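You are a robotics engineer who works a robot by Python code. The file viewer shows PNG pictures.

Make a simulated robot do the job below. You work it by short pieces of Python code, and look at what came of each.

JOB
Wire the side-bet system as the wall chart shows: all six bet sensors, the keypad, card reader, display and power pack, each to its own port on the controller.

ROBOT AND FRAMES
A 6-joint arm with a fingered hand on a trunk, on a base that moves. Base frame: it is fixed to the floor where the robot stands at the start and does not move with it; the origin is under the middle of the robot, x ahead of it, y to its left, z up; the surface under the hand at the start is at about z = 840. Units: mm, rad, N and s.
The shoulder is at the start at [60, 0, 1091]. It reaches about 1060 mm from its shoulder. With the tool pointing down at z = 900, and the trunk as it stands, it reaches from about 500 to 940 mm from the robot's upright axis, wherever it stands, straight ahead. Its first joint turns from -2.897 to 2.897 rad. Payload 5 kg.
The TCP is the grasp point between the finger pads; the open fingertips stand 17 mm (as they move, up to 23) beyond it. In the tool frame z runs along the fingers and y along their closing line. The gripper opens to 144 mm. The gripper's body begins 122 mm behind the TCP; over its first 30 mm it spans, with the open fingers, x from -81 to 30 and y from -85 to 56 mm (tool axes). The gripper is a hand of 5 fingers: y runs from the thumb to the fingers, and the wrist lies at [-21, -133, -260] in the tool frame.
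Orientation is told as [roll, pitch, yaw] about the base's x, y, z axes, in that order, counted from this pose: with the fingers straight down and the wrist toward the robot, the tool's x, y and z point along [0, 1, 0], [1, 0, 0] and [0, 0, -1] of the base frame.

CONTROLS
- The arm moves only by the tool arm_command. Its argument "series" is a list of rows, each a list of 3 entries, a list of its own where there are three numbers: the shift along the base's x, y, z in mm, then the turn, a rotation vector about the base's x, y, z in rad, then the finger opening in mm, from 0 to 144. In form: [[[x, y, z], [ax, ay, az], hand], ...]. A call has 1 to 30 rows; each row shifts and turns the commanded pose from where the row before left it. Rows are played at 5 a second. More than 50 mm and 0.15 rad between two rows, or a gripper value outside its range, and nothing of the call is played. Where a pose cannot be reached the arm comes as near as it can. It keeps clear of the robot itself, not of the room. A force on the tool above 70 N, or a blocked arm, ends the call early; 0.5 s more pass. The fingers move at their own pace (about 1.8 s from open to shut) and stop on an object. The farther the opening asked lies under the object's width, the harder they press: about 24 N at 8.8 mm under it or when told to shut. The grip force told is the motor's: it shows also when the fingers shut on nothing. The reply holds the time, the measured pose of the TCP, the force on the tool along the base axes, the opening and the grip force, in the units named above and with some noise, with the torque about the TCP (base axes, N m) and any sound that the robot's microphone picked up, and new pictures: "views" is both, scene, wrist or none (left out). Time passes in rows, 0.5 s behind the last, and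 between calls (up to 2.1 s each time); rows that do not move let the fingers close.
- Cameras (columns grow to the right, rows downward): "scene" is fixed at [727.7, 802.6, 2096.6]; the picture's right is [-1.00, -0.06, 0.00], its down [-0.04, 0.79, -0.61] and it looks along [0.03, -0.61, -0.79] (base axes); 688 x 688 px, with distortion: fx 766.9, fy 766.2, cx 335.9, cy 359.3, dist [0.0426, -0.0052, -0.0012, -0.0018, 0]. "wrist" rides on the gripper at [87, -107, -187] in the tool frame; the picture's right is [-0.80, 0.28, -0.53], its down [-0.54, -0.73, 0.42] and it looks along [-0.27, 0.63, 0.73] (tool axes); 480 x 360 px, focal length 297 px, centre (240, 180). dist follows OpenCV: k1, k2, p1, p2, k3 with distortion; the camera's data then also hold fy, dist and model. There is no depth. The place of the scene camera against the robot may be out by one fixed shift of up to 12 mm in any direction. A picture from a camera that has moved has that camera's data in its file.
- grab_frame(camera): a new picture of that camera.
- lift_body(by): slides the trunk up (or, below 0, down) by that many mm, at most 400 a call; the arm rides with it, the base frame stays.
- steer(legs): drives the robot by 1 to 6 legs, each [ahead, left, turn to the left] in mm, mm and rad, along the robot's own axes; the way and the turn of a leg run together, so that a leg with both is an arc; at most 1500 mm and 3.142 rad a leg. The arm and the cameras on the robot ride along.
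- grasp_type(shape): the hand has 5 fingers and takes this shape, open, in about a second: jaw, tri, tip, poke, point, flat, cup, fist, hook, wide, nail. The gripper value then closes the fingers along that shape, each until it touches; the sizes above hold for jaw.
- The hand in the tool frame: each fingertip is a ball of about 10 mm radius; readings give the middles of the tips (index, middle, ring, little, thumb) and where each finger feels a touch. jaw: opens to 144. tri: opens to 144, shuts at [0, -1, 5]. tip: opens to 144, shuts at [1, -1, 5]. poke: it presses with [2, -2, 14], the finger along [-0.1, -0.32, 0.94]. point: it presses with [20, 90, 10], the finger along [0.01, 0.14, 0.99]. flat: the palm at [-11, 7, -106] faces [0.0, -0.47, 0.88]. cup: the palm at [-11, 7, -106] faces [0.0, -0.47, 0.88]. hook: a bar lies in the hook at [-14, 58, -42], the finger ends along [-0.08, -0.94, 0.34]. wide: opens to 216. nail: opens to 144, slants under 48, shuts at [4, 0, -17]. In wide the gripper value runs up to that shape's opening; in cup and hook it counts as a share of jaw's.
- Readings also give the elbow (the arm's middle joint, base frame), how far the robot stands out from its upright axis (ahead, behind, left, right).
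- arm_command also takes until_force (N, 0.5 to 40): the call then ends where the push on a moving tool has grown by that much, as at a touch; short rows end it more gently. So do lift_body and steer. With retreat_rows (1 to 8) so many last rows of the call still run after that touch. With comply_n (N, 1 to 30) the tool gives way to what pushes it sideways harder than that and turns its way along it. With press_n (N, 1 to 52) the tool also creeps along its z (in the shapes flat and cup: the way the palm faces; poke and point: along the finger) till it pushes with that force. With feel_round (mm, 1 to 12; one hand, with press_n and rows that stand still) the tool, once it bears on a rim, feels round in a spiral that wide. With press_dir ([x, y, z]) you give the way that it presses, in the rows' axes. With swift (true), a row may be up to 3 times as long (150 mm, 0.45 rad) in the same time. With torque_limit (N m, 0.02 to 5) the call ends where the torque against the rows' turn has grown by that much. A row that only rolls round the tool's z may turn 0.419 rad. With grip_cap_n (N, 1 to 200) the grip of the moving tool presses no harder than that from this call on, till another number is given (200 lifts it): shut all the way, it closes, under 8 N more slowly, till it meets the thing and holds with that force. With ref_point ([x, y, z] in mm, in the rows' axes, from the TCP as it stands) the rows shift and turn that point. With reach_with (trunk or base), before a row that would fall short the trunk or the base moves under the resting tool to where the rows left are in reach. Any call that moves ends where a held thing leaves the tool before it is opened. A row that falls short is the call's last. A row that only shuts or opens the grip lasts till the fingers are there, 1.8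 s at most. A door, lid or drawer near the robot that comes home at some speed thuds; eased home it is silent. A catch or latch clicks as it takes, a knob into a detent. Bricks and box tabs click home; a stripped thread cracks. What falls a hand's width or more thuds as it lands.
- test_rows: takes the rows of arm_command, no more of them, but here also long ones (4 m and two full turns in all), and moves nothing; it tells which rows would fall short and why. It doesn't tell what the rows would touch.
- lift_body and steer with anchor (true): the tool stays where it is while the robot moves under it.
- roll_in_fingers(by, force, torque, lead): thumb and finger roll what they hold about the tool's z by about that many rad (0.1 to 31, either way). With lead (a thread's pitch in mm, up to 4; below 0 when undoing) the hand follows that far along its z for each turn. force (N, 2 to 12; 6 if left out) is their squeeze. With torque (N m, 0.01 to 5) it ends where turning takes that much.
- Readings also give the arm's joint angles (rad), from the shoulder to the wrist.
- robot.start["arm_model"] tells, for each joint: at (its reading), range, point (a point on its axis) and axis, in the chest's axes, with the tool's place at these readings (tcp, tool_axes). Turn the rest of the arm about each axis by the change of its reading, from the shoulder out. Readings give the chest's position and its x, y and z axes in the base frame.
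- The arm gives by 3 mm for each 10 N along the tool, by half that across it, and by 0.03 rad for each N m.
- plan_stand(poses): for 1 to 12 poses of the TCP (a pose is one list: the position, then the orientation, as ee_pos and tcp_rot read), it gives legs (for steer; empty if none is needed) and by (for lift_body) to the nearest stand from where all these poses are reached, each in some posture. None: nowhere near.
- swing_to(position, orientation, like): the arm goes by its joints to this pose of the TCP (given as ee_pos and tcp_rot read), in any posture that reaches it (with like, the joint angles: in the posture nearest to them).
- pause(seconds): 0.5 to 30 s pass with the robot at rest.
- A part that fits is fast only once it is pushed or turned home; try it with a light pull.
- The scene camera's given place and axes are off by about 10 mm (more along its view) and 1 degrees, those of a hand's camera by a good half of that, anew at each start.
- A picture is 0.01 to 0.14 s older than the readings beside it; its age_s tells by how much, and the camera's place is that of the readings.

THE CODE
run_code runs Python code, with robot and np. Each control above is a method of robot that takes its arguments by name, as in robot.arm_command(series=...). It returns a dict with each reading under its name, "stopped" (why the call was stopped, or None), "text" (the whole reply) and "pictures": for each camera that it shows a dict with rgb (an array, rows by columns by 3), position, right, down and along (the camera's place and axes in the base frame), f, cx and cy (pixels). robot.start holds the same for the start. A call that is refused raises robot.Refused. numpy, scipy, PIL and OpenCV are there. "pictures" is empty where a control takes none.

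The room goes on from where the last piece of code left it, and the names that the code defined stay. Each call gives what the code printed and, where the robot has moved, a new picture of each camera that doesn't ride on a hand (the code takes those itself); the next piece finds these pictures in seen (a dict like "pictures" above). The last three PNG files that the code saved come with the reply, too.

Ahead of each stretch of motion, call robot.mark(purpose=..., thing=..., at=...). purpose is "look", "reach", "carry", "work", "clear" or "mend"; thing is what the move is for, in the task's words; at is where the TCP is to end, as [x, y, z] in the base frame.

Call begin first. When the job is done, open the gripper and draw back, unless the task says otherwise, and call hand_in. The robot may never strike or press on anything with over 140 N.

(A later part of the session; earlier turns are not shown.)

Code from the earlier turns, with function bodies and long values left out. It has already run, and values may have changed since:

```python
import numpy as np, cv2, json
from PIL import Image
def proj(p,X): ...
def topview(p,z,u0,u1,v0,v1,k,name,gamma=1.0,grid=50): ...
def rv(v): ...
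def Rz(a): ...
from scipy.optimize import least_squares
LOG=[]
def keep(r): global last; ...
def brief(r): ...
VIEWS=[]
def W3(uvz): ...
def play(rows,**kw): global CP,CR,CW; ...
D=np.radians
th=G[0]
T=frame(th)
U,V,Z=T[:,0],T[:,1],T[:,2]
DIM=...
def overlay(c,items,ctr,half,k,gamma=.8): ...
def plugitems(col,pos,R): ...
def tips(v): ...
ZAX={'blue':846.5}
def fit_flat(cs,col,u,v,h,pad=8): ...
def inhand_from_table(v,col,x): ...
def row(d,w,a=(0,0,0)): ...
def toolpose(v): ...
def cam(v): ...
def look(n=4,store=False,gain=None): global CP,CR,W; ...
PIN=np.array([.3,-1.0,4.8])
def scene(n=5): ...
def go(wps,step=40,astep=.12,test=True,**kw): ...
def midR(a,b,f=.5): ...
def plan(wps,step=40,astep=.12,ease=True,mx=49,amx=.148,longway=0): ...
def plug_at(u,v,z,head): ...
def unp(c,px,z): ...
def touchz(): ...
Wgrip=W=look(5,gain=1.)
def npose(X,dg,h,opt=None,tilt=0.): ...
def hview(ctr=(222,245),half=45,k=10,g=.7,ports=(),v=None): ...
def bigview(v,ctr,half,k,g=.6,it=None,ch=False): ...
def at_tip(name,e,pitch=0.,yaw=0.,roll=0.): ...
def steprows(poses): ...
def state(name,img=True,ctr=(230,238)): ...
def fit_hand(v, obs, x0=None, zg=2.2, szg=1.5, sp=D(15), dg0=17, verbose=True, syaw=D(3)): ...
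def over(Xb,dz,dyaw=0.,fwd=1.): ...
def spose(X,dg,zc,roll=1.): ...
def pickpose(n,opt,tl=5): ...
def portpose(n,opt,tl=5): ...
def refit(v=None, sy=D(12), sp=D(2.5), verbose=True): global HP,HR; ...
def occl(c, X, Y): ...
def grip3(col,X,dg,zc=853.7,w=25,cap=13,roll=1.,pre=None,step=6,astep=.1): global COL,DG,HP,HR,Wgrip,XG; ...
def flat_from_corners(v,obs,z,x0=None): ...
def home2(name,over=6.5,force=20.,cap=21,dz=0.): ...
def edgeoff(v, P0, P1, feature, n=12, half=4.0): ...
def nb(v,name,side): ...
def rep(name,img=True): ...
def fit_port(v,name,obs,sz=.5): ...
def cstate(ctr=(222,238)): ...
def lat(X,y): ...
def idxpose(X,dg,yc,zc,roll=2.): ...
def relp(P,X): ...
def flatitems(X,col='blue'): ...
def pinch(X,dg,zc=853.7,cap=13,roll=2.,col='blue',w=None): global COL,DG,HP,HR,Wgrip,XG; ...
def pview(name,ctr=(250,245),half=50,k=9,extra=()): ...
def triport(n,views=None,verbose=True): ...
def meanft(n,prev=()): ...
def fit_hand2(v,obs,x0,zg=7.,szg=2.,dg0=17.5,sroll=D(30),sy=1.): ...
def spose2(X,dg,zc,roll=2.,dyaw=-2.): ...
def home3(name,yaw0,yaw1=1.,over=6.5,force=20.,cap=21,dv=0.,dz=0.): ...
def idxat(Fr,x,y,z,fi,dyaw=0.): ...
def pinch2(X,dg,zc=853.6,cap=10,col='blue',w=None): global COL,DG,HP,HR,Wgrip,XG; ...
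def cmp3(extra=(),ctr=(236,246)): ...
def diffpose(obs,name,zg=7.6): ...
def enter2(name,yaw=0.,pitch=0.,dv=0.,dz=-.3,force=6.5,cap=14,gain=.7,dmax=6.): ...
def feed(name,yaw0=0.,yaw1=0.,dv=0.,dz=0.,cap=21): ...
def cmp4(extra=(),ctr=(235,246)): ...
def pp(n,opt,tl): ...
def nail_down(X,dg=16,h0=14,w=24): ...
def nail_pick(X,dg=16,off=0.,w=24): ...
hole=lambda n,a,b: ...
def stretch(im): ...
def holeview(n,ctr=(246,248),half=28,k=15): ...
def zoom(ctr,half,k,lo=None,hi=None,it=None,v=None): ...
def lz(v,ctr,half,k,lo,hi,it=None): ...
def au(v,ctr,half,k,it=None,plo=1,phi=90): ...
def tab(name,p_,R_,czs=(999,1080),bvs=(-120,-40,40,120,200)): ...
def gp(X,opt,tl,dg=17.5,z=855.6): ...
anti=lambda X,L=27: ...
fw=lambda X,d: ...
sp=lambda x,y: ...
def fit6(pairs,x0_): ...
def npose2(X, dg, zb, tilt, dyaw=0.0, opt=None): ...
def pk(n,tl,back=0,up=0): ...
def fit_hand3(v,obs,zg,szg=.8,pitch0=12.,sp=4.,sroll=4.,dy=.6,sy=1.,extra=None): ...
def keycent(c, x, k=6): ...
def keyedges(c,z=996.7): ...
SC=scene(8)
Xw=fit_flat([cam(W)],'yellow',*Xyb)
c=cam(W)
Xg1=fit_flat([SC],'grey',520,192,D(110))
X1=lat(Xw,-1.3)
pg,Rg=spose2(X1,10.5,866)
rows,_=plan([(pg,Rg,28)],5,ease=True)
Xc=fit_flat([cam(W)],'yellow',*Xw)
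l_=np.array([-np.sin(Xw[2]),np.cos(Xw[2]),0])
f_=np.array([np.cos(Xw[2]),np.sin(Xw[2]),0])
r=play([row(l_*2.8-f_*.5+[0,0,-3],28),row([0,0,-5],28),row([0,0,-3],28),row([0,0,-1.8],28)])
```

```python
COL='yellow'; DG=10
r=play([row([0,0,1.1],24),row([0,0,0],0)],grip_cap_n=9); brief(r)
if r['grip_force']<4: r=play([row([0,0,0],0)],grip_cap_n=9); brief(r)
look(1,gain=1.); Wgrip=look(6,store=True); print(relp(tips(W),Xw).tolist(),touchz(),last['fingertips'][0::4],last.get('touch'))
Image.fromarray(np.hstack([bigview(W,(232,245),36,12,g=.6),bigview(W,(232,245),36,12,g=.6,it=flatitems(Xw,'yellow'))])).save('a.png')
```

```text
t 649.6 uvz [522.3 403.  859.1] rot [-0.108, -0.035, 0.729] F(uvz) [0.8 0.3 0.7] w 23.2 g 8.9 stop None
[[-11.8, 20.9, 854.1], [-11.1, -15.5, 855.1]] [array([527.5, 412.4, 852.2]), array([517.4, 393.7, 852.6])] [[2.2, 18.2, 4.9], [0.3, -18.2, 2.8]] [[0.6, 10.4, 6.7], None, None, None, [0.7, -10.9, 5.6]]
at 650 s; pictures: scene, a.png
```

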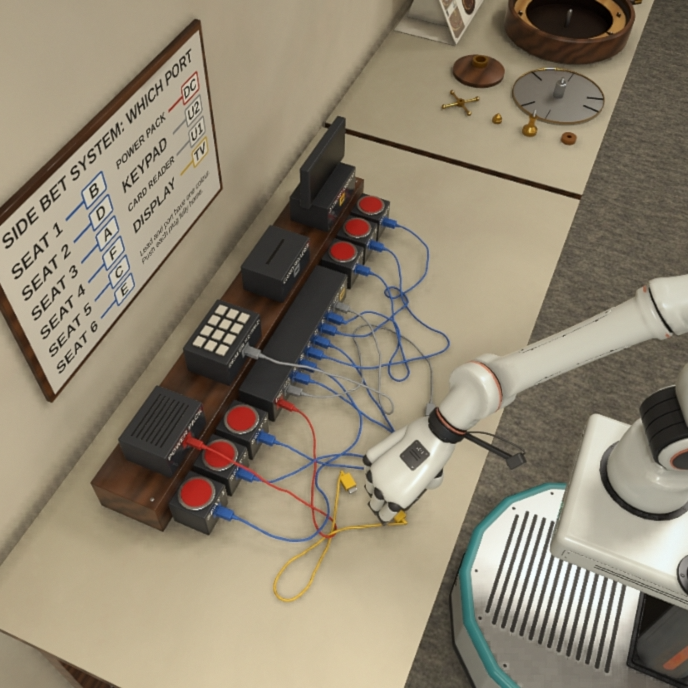

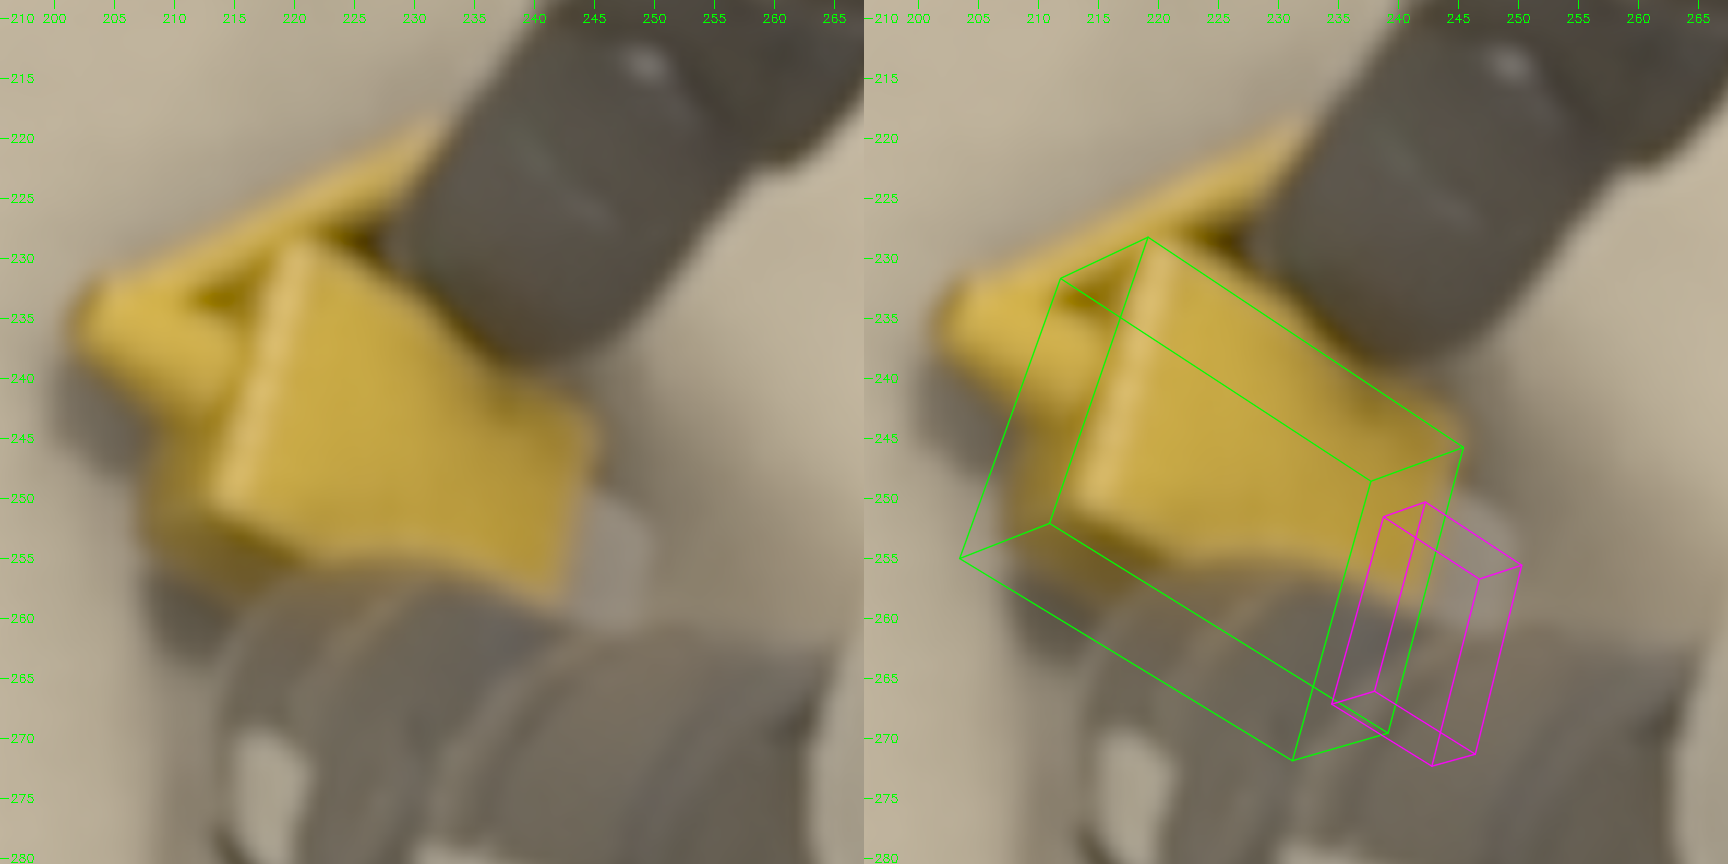

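```python
print([v['read']['time'] for v in VIEWS[-12:]])
vw={v['read']['time']:v for v in VIEWS[-14:]}
Vh=[v for t,v in vw.items() if 644<t<646][0]; V617=[v for t,v in vw.items() if 616<t<618][0]; V603=[v for t,v in vw.items() if 603<t<604][0]
o1={'LR':(194.8,248.3),'RR':(187.3,269.6),'LF':(218.1,261.2),'RF':(212.3,282.2)}
o2={'LF':(161,266.8),'RF':(172.6,288.3),'RR':(144,307.5)}
def yc(n,L,Wd): return np.array([0 if n[1]=='F' else -L,Wd/2*(1 if n[0]=='L' else -1),0])
def res(x):
    out=[]
    for v,o in((Vh,o1),(V617,o2)):
        out+= [proj(cam(v),W3([x[0],x[1],x[3]])+Rz(th+x[2])@yc(n,x[4],x[5]))-np.array(q) for n,q in o.items()]
    return np.ravel(out)
s=least_squares(res,[531,396,D(-26),851.5,28,21]); print(s.x.round(2),np.degrees(s.x[2]).round(1),s.fun.round(1))
Xg1=fit_flat([cam(V603)],'grey',520,192,D(110)); print(Xg1[:2].round(1),np.degrees(Xg1[2]).round(1),unp(SC,(430,412),846))
Image.fromarray(bigview(V603,(257,108),24,16,g=.7,it=flatitems(Xg1,'grey'))).save('c.png')
```

```text
[595.7, 598.9, 603.2, 608.2, 613.1, 616.7, 618.8, 622.9, 623.9, 628.6, 644.8, 649.6]
[530.66 396.18  -0.42 852.22  27.3   20.62] -24.3 [-0.1  0.2  0.3  0.5  0.2 -0.2  0.3  0.1  0.1 -0.  -0.3  0.3 -0.6 -0.2]
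[579.3 208.3] 128.6 [536.  179.7 846. ]
at 650 s; pictures: c.png
```

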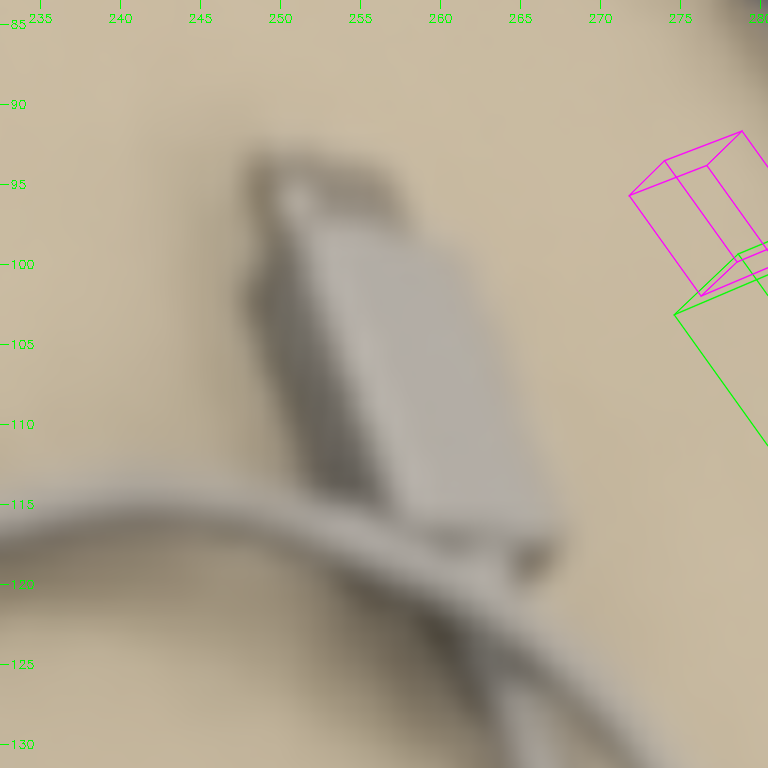

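```python
DIM['yellow'].update(L=27.5,H=11.)
YB={'LF':[0,10.3,5.5],'LR':[-27.3,10.3,5.5],'RR':[-27.3,-10.3,5.5],'RF':[0,-10.3,5.5],'RRb':[-27.3,-10.3,-5.3]}
ZAX['yellow']=846.5
obs=[(YB['LR'],(219.8,227.6)),(YB['RR'],(212.8,251.3)),(YB['LF'],(245.5,243.5))]
XG,f_=flat_from_corners(W,obs,846.6,Xw); print(XG[:2].round(1),np.degrees(XG[2]).round(1),f_.round(1),relp(tips(W),XG).tolist())
HP,HR=inhand_from_table(W,'yellow',XG); print(HP.round(1))
Xg1=np.array([532,193,D(105)]); Xp=anti(Xg1)
robot.mark(purpose='carry',thing='display lead, near plug',at=plug_at(Xp[0],Xp[1],854,np.degrees(Xp[2]))[0].tolist())
pe,Re=plug_at(Xp[0]+3,Xp[1]-12,884,np.degrees(Xp[2]))
r=go([(CP+Z*14-V*4,CR,0),(W3([525,320,895]),midR(CR,Re,.55),0),(pe,Re,0)],30,grip_cap_n=9)
look(1,gain=1.); look(8,store=True); SC=scene(6)
print(last['fingertips'][0::4],last.get('touch'))
p,R=toolpose(W)
it=plugitems(COL,p+R@HP,R@HR)+flatitems(Xg1,'grey')
Image.fromarray(W['rgb'].astype(np.uint8)).resize((960,720),Image.LANCZOS).save('b.png')
Image.fromarray(np.hstack([bigview(W,(212,245),48,9,g=.6),bigview(W,(212,245),48,9,g=.6,it=it)])).save('a.png')
Image.fromarray(overlay(SC,it,proj(SC,W3([535,180,850])),30,14,.8)).save('c.png')
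```

```text
[531.4 397.9] -23.8 [-0.  -0.1 -0.1  0.1  0.2 -0. ] [[-10.7, 19.6, 854.1], [-11.5, -16.9, 855.1]]
[-9.  -0.9 13.1]
t 651.9 uvz [526.5 317.9 896. ] rot [-0.098, -0.044, 0.232] F(uvz) [ 0.5 -0.7 -0.4] w 8.0 g 0.0 stop stopped in row 10: the held thing left the tool; the commanded pose is now the measured one
[[1.4, 13.7, 5.3], [-0.2, -14.5, 4.5]] None
at 652 s; pictures: scene, b.png, a.png, c.png
```

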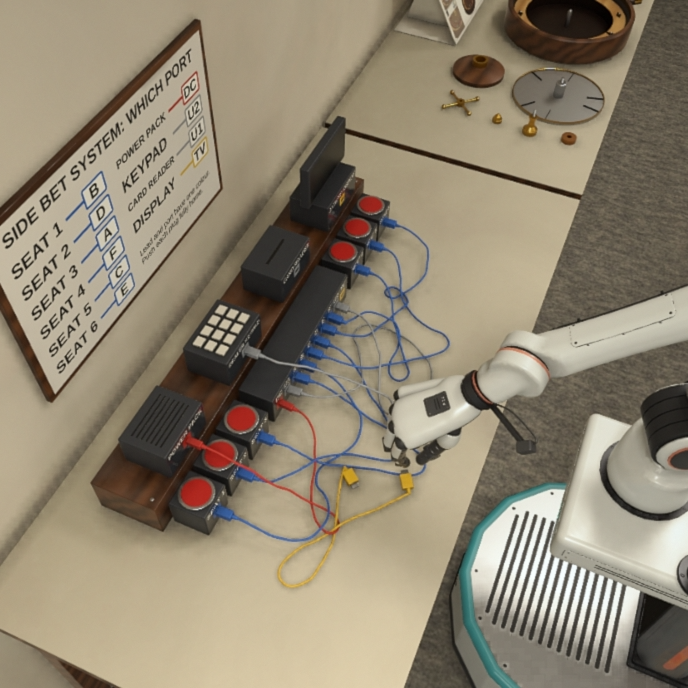

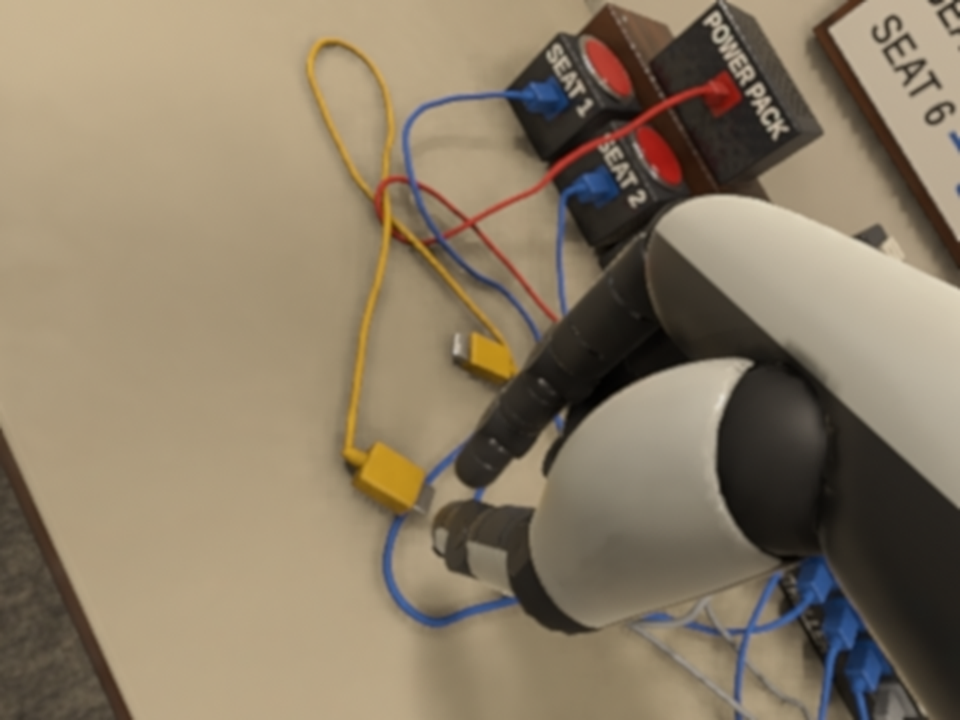

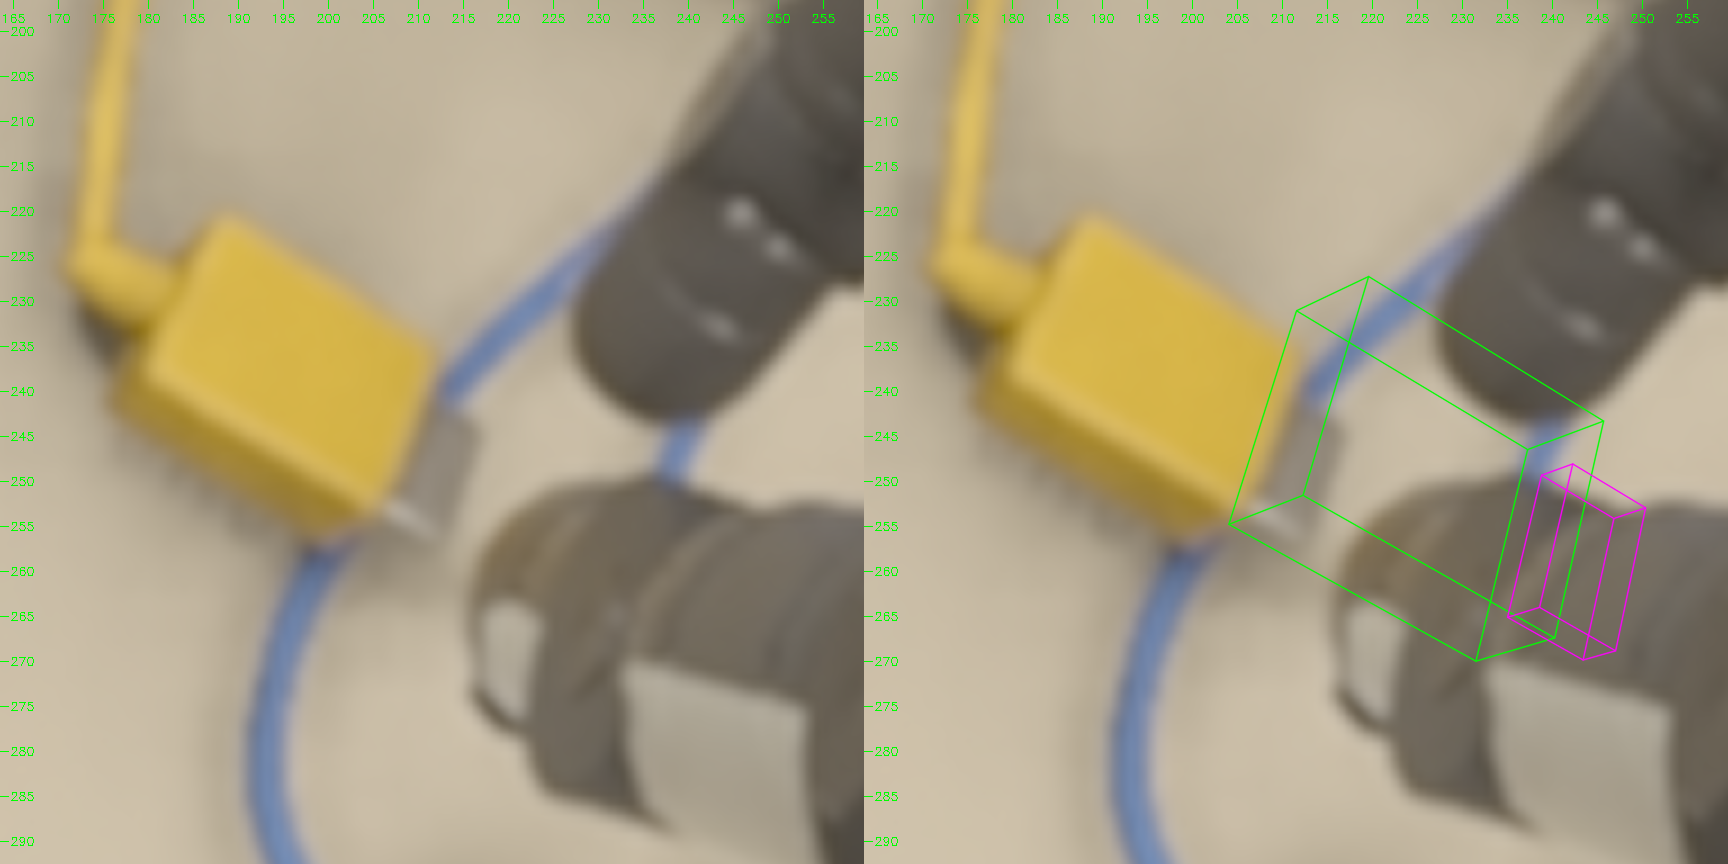

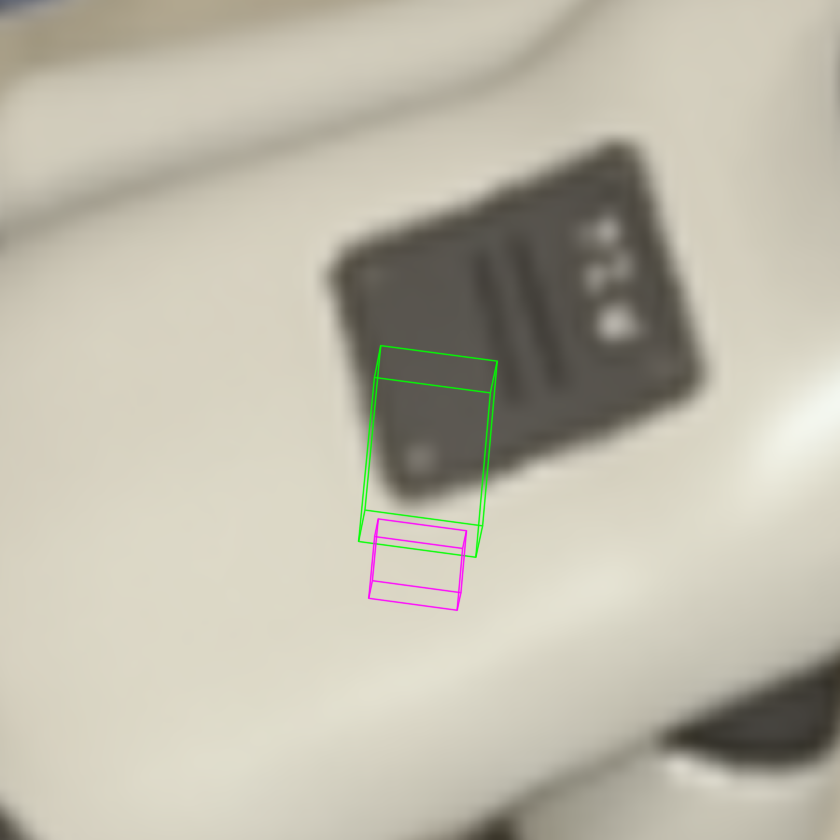

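```python
r=last; SC=scene(10)
cs_=proj(SC,W3([530,330,848]))
Image.fromarray(np.hstack([bigview(W,(196,240),26,17,g=.7),overlay(SC,[],cs_,20,22,.8)[:884] if False else cv2.resize(overlay(SC,[],cs_,20,22,.8),(884,884))])).save('a.png'); print(cs_,int(cs_[0]-20),int(cs_[1]-20))
topview(SC,845,400,800,100,660,2.6,'c.png',grid=50);
```

```text
[405.503 476.719] 385 456
at 652 s; pictures: a.png, c.png
```

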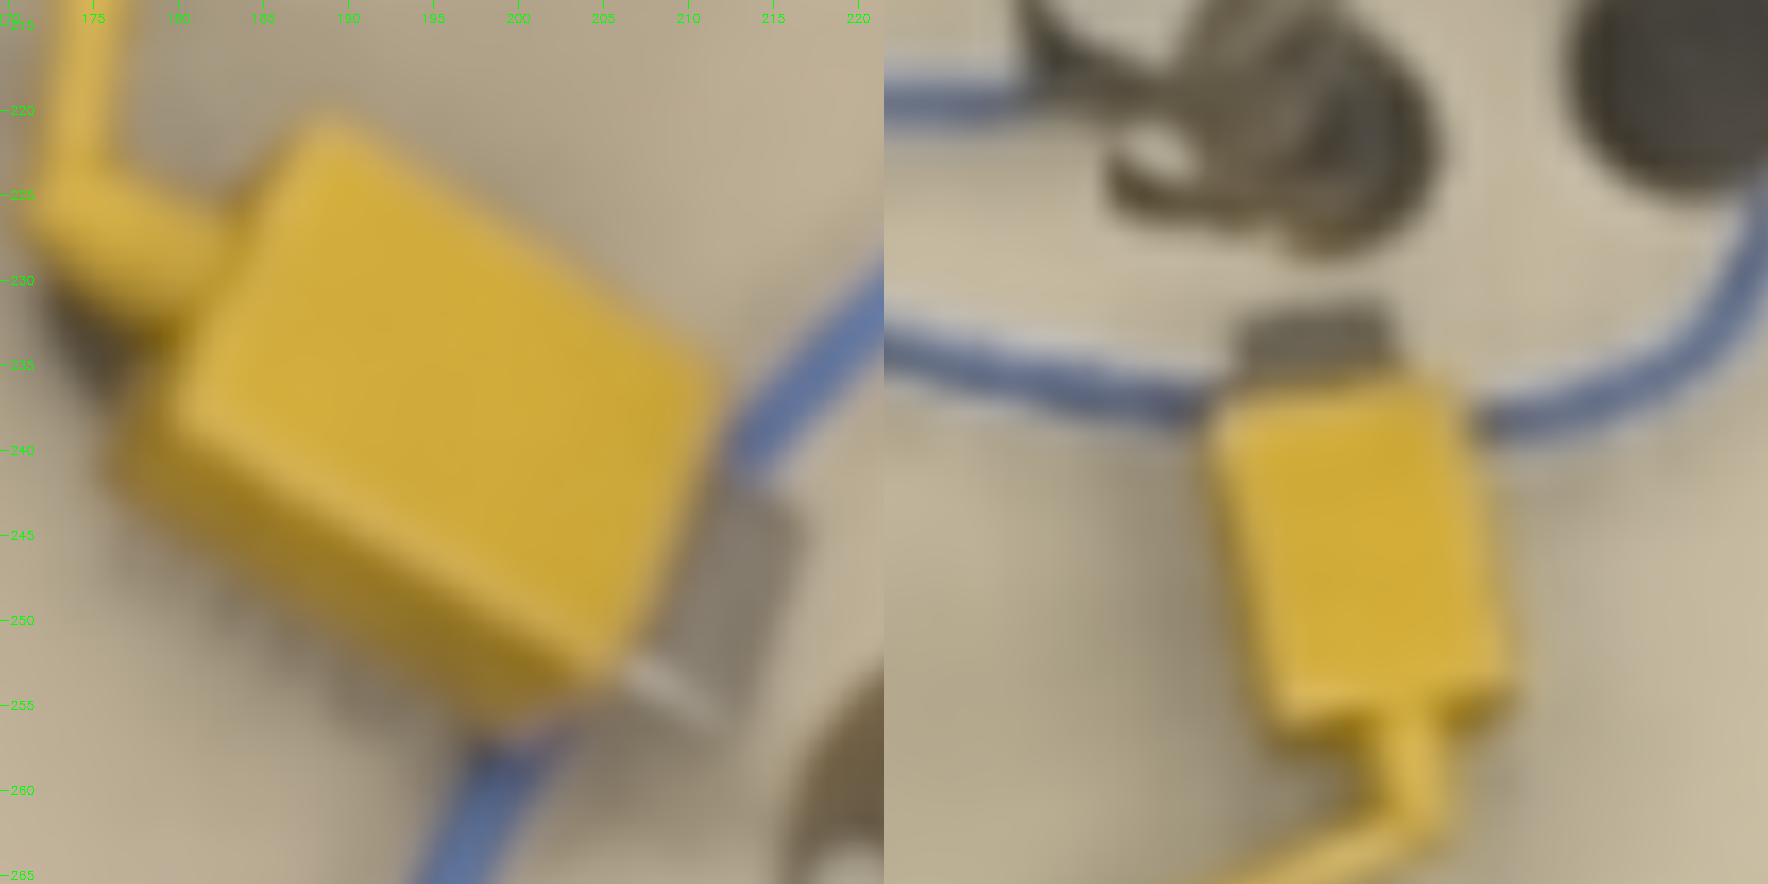

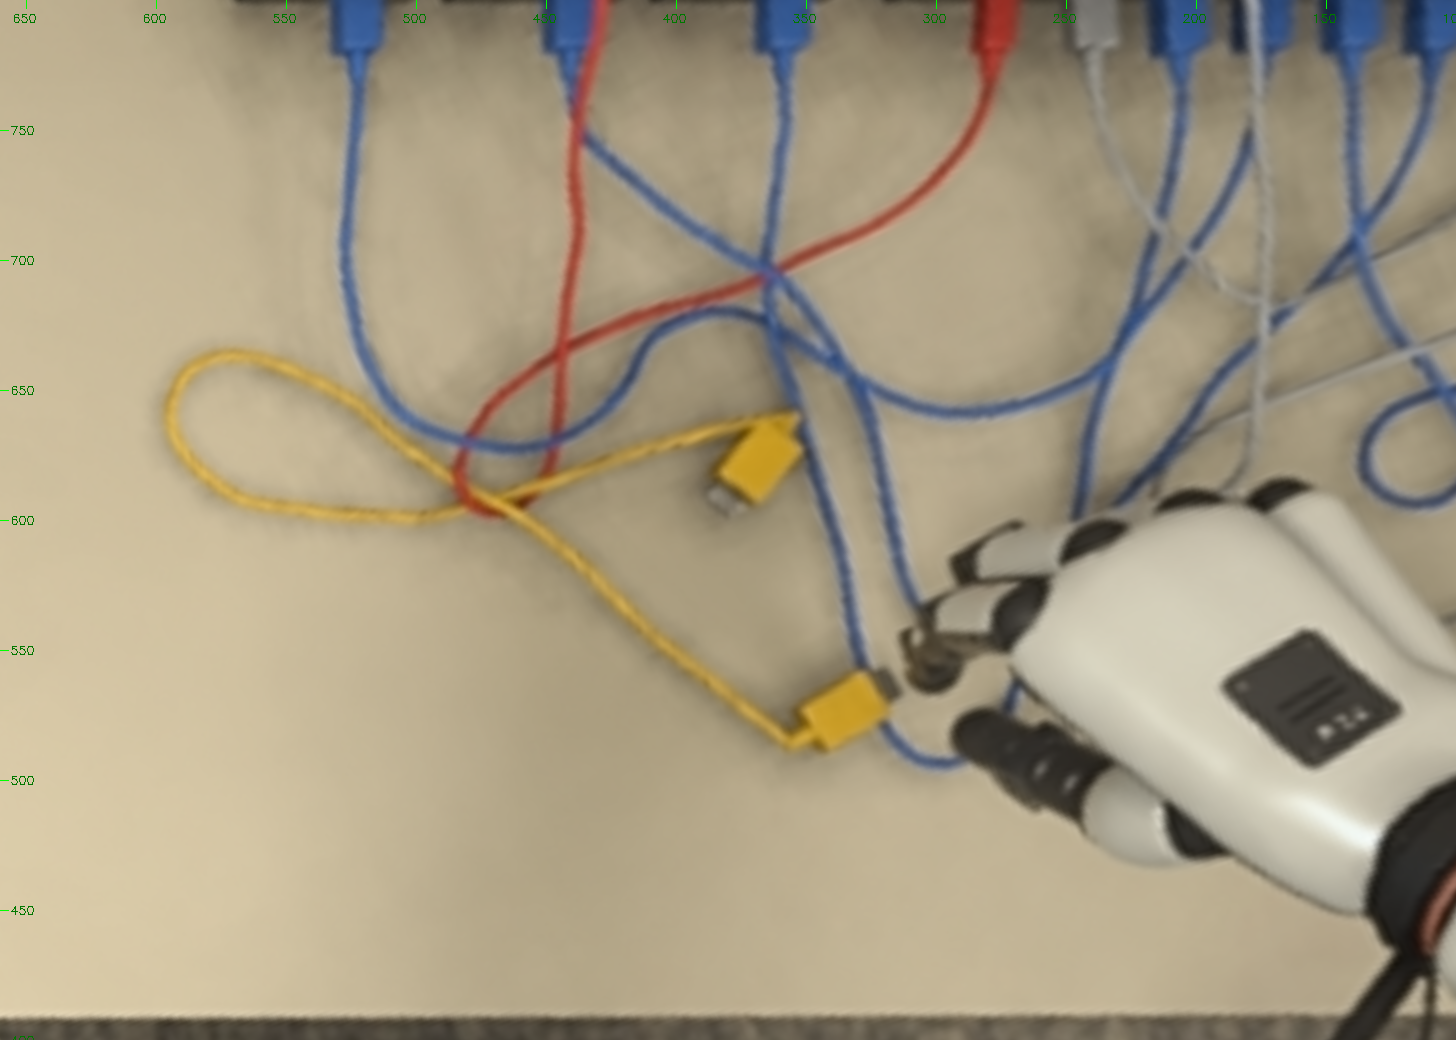

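```python
look(12)
c1=proj(cam(W),W3([610,468,848])); c2=proj(cam(V617),W3([610,475,848]))
Image.fromarray(np.hstack([bigview(W,c1,30,15,g=.8),bigview(V617,c2,30,15,g=.8)])).save('a.png')
Image.fromarray(overlay(SC,[],proj(SC,W3([615,468,848])),25,18,.8)).save('c.png')
sp=lambda x,y:np.array([385+(x-884)/22.1-.5,456+y/22.1-.5])
ow=[(YB['LR'],(188.6,219.8)),(YB['RR'],(179.2,238.3)),(YB['LF'],(212.7,235.8)),(YB['RF'],(205.8,253.8))]
os_=[(YB['LF'],sp(1207,405)),(YB['RF'],sp(1458,372)),(YB['LR'],sp(1277,728)),(YB['RR'],sp(1522,685))]
y6=fit6([(cam(W),ow,1.),(SC,os_,1.)],[533,325,850,D(-60),0,0])
```

```text
[532.8 326.6 848.9] [-58.1  -5.4  -5.1] +- [0.4 0.2 0.6] [0.7 1.4 1.5] [-0.5 -0.1  0.1 -0.3  0.3 -0.2  0.1  0.7  0.   0.3 -0.   0.  -0.3 -0.1  0.1  0.  -0.2 -0.2]
at 652 s; pictures: a.png, c.png
```

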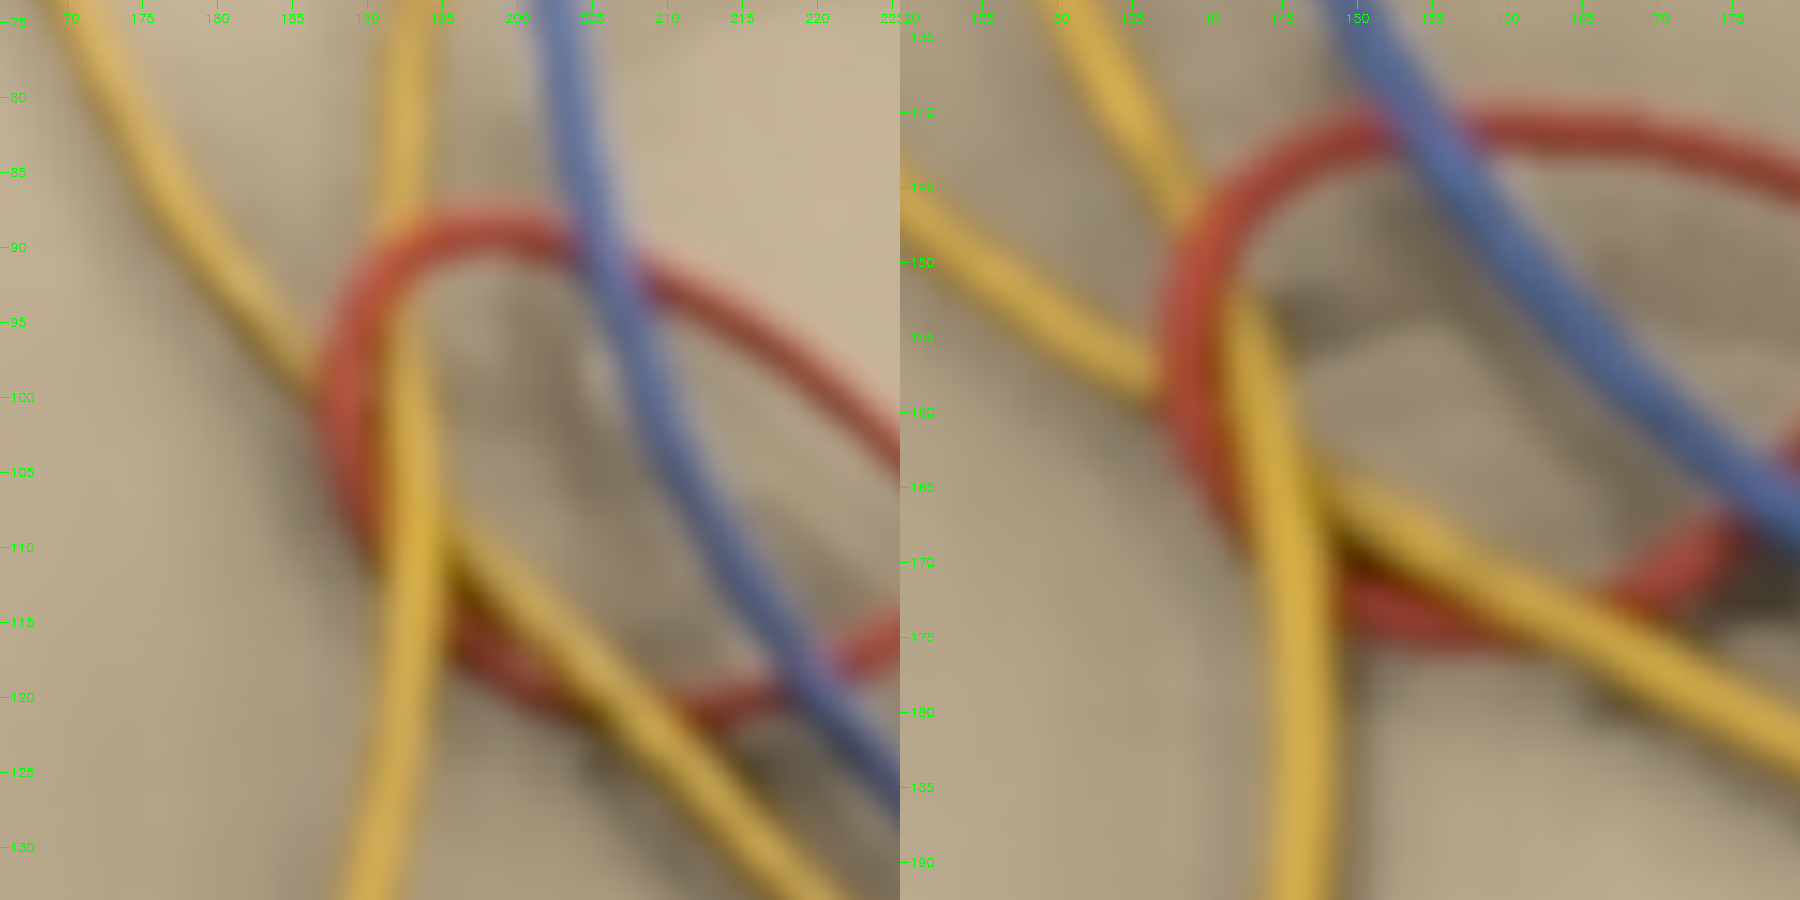

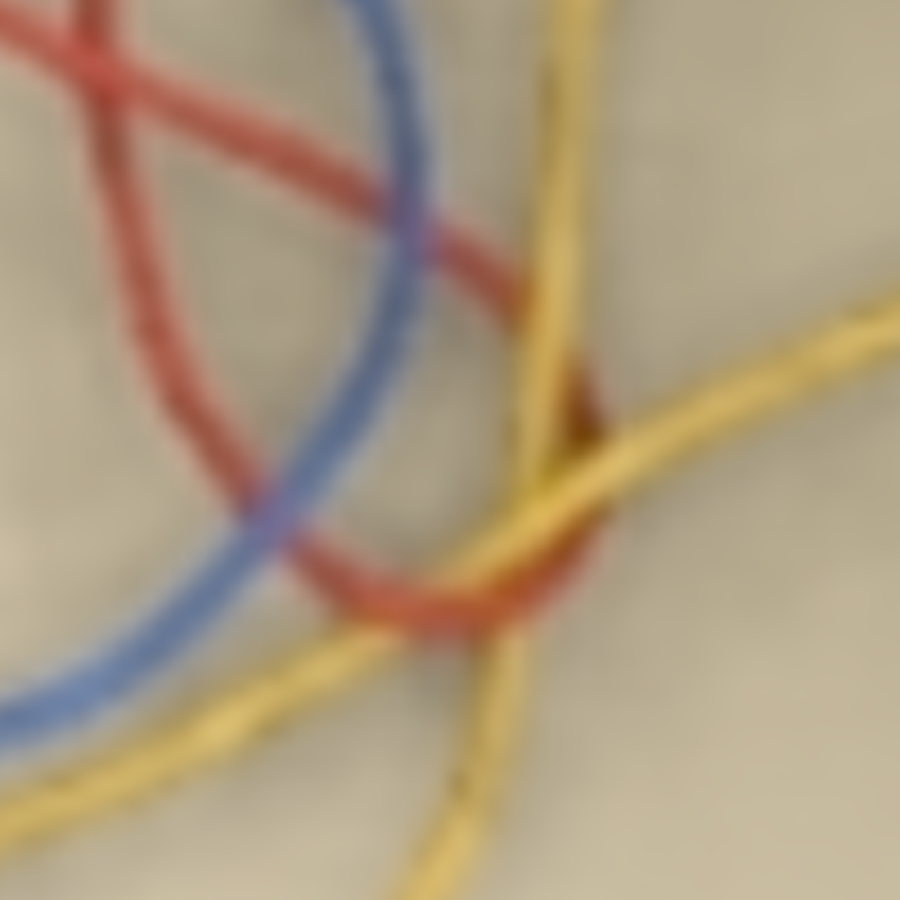

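```python
Xn=np.array([y6[0],y6[1],y6[3]]); OPT='B'
robot.mark(purpose='mend',thing='display lead, near plug',at=npose2(Xn,17,851,0)[0].tolist())
keep(robot.grasp_type(shape='nail')); CW=144.; look(1,gain=1.)
p1,R1=npose2(Xn,17,905,0); p2,R2=npose2(Xn,17,868,0)
print((p1@T).round(1),(CP@T).round(1))
ss=[.1,.3,.55,.8,.95,1,1]
ps=[(CP+(p1-CP)*s,midR(CR,R1,s)) for s in ss]+[(p1+(p2-p1)*s,R1) for s in(.15,.45,.8,1)]
rows=steprows(ps)
for rw in rows: rw[2]=31.
r=play(rows); brief(r); look(1,gain=1.); Wn=look(6,store=True)
print(relp(tips(W),Xn).tolist(),last['fingertips'][0::4],last.get('touch'))
it=plugitems('yellow',W3(y6[:3]),Rz(th+y6[3])@rv([0,y6[4],0])@rv([y6[5],0,0]))
Image.fromarray(np.hstack([bigview(W,(238,238),48,9,g=.6),bigview(W,(238,238),48,9,g=.6,it=it)])).save('a.png')
```

```text
[526.3 338.6 888. ] [524.9 318.5 896.6]
t 655.7 uvz [526.6 338.6 849.8] rot [0.0, -0.002, 0.202] F(uvz) [-0.3  0.3 -0.2] w 32.0 g 0.1 stop None
[[-17.2, 25.1, 867.2], [-17.4, -25.9, 868.6]] [[3.4, 25.4, -16.9], [3.7, -25.6, -18.3]] None
at 656 s; pictures: scene, a.png
```

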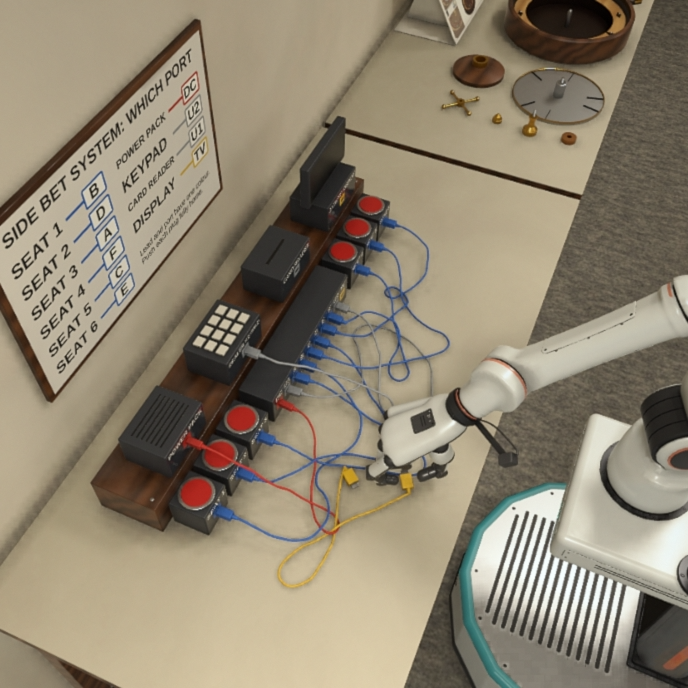

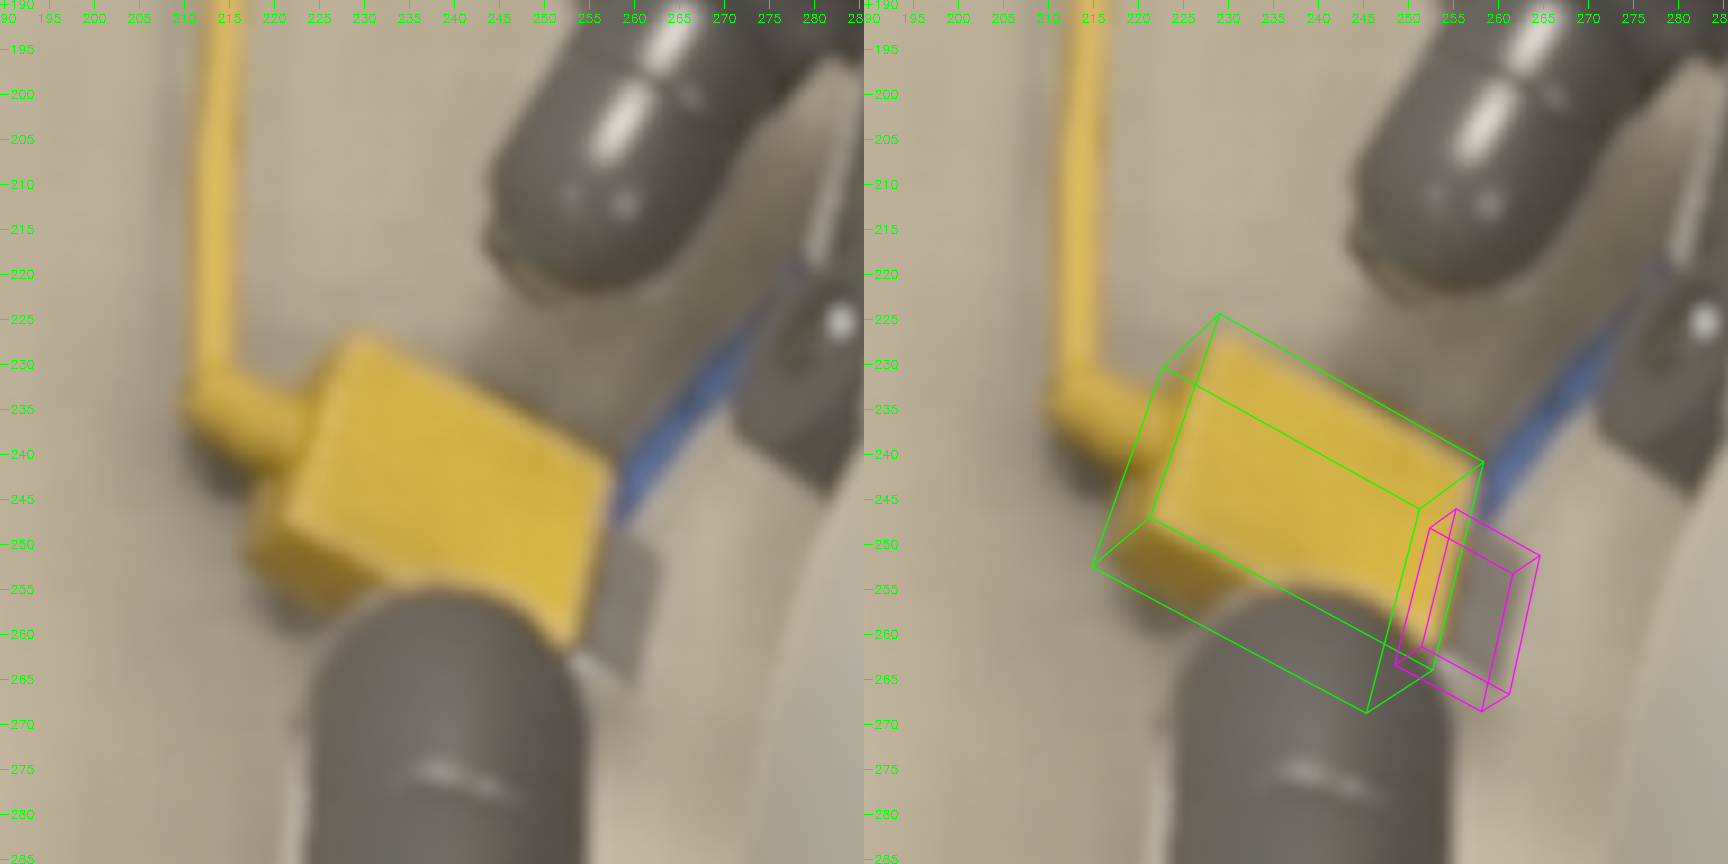

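```python
r=play([row([-.3,.4,-5],31),row([-.2,.3,-6],31),row([0,0,-3.5],31)]); look(1,gain=1.); print(relp(tips(W),Xn).tolist(),touchz())
r=play([row([0,0,-.5],31),row([0,0,0],31),row([0,0,0],31)],press_n=3.); brief(r); look(1,gain=1.); print(relp(tips(W),Xn).tolist(),touchz())
r=play([row([0,0,0],0)],grip_cap_n=5,press_n=3.); brief(r); look(1,gain=1.); print(relp(tips(W),Xn).tolist(),touchz(),r['fingertips'][0::4],r.get('touch'))
Wgrip=look(6,store=True)
Image.fromarray(np.hstack([bigview(W,(246,238),40,11,g=.6),bigview(W,(246,238),40,11,g=.6,it=it)])).save('a.png')
```

```text
[[-18.3, 25.7, 853.2], [-17.8, -27.4, 853.8]] []
t 657.9 uvz [525.8 338.8 835. ] rot [0.0, -0.002, 0.202] F(uvz) [-0.8  0.7  2.1] w 31.0 g 0.0 stop None
[[-17.7, 25.6, 850.4], [-17.8, -25.9, 852.1]] [array([538.3, 356.9, 840.6])]
t 659.4 uvz [527.9 339.9 833.8] rot [0.0, 0.0, 0.202] F(uvz) [0.2 0.4 1.7] w 17.8 g 4.5 stop None
[[-18.9, 20.3, 850.8], [-18.7, -19.1, 852.2]] [array([532.9, 351.2, 847.2]), array([515.8, 336.9, 852.5])] [[3.9, 18.2, -17.1], [3.7, -21.2, -18.5]] [[5.8, 11.0, -13.5], None, None, None, [2.8, -11.1, -18.8]]
at 659 s; pictures: scene, a.png
```

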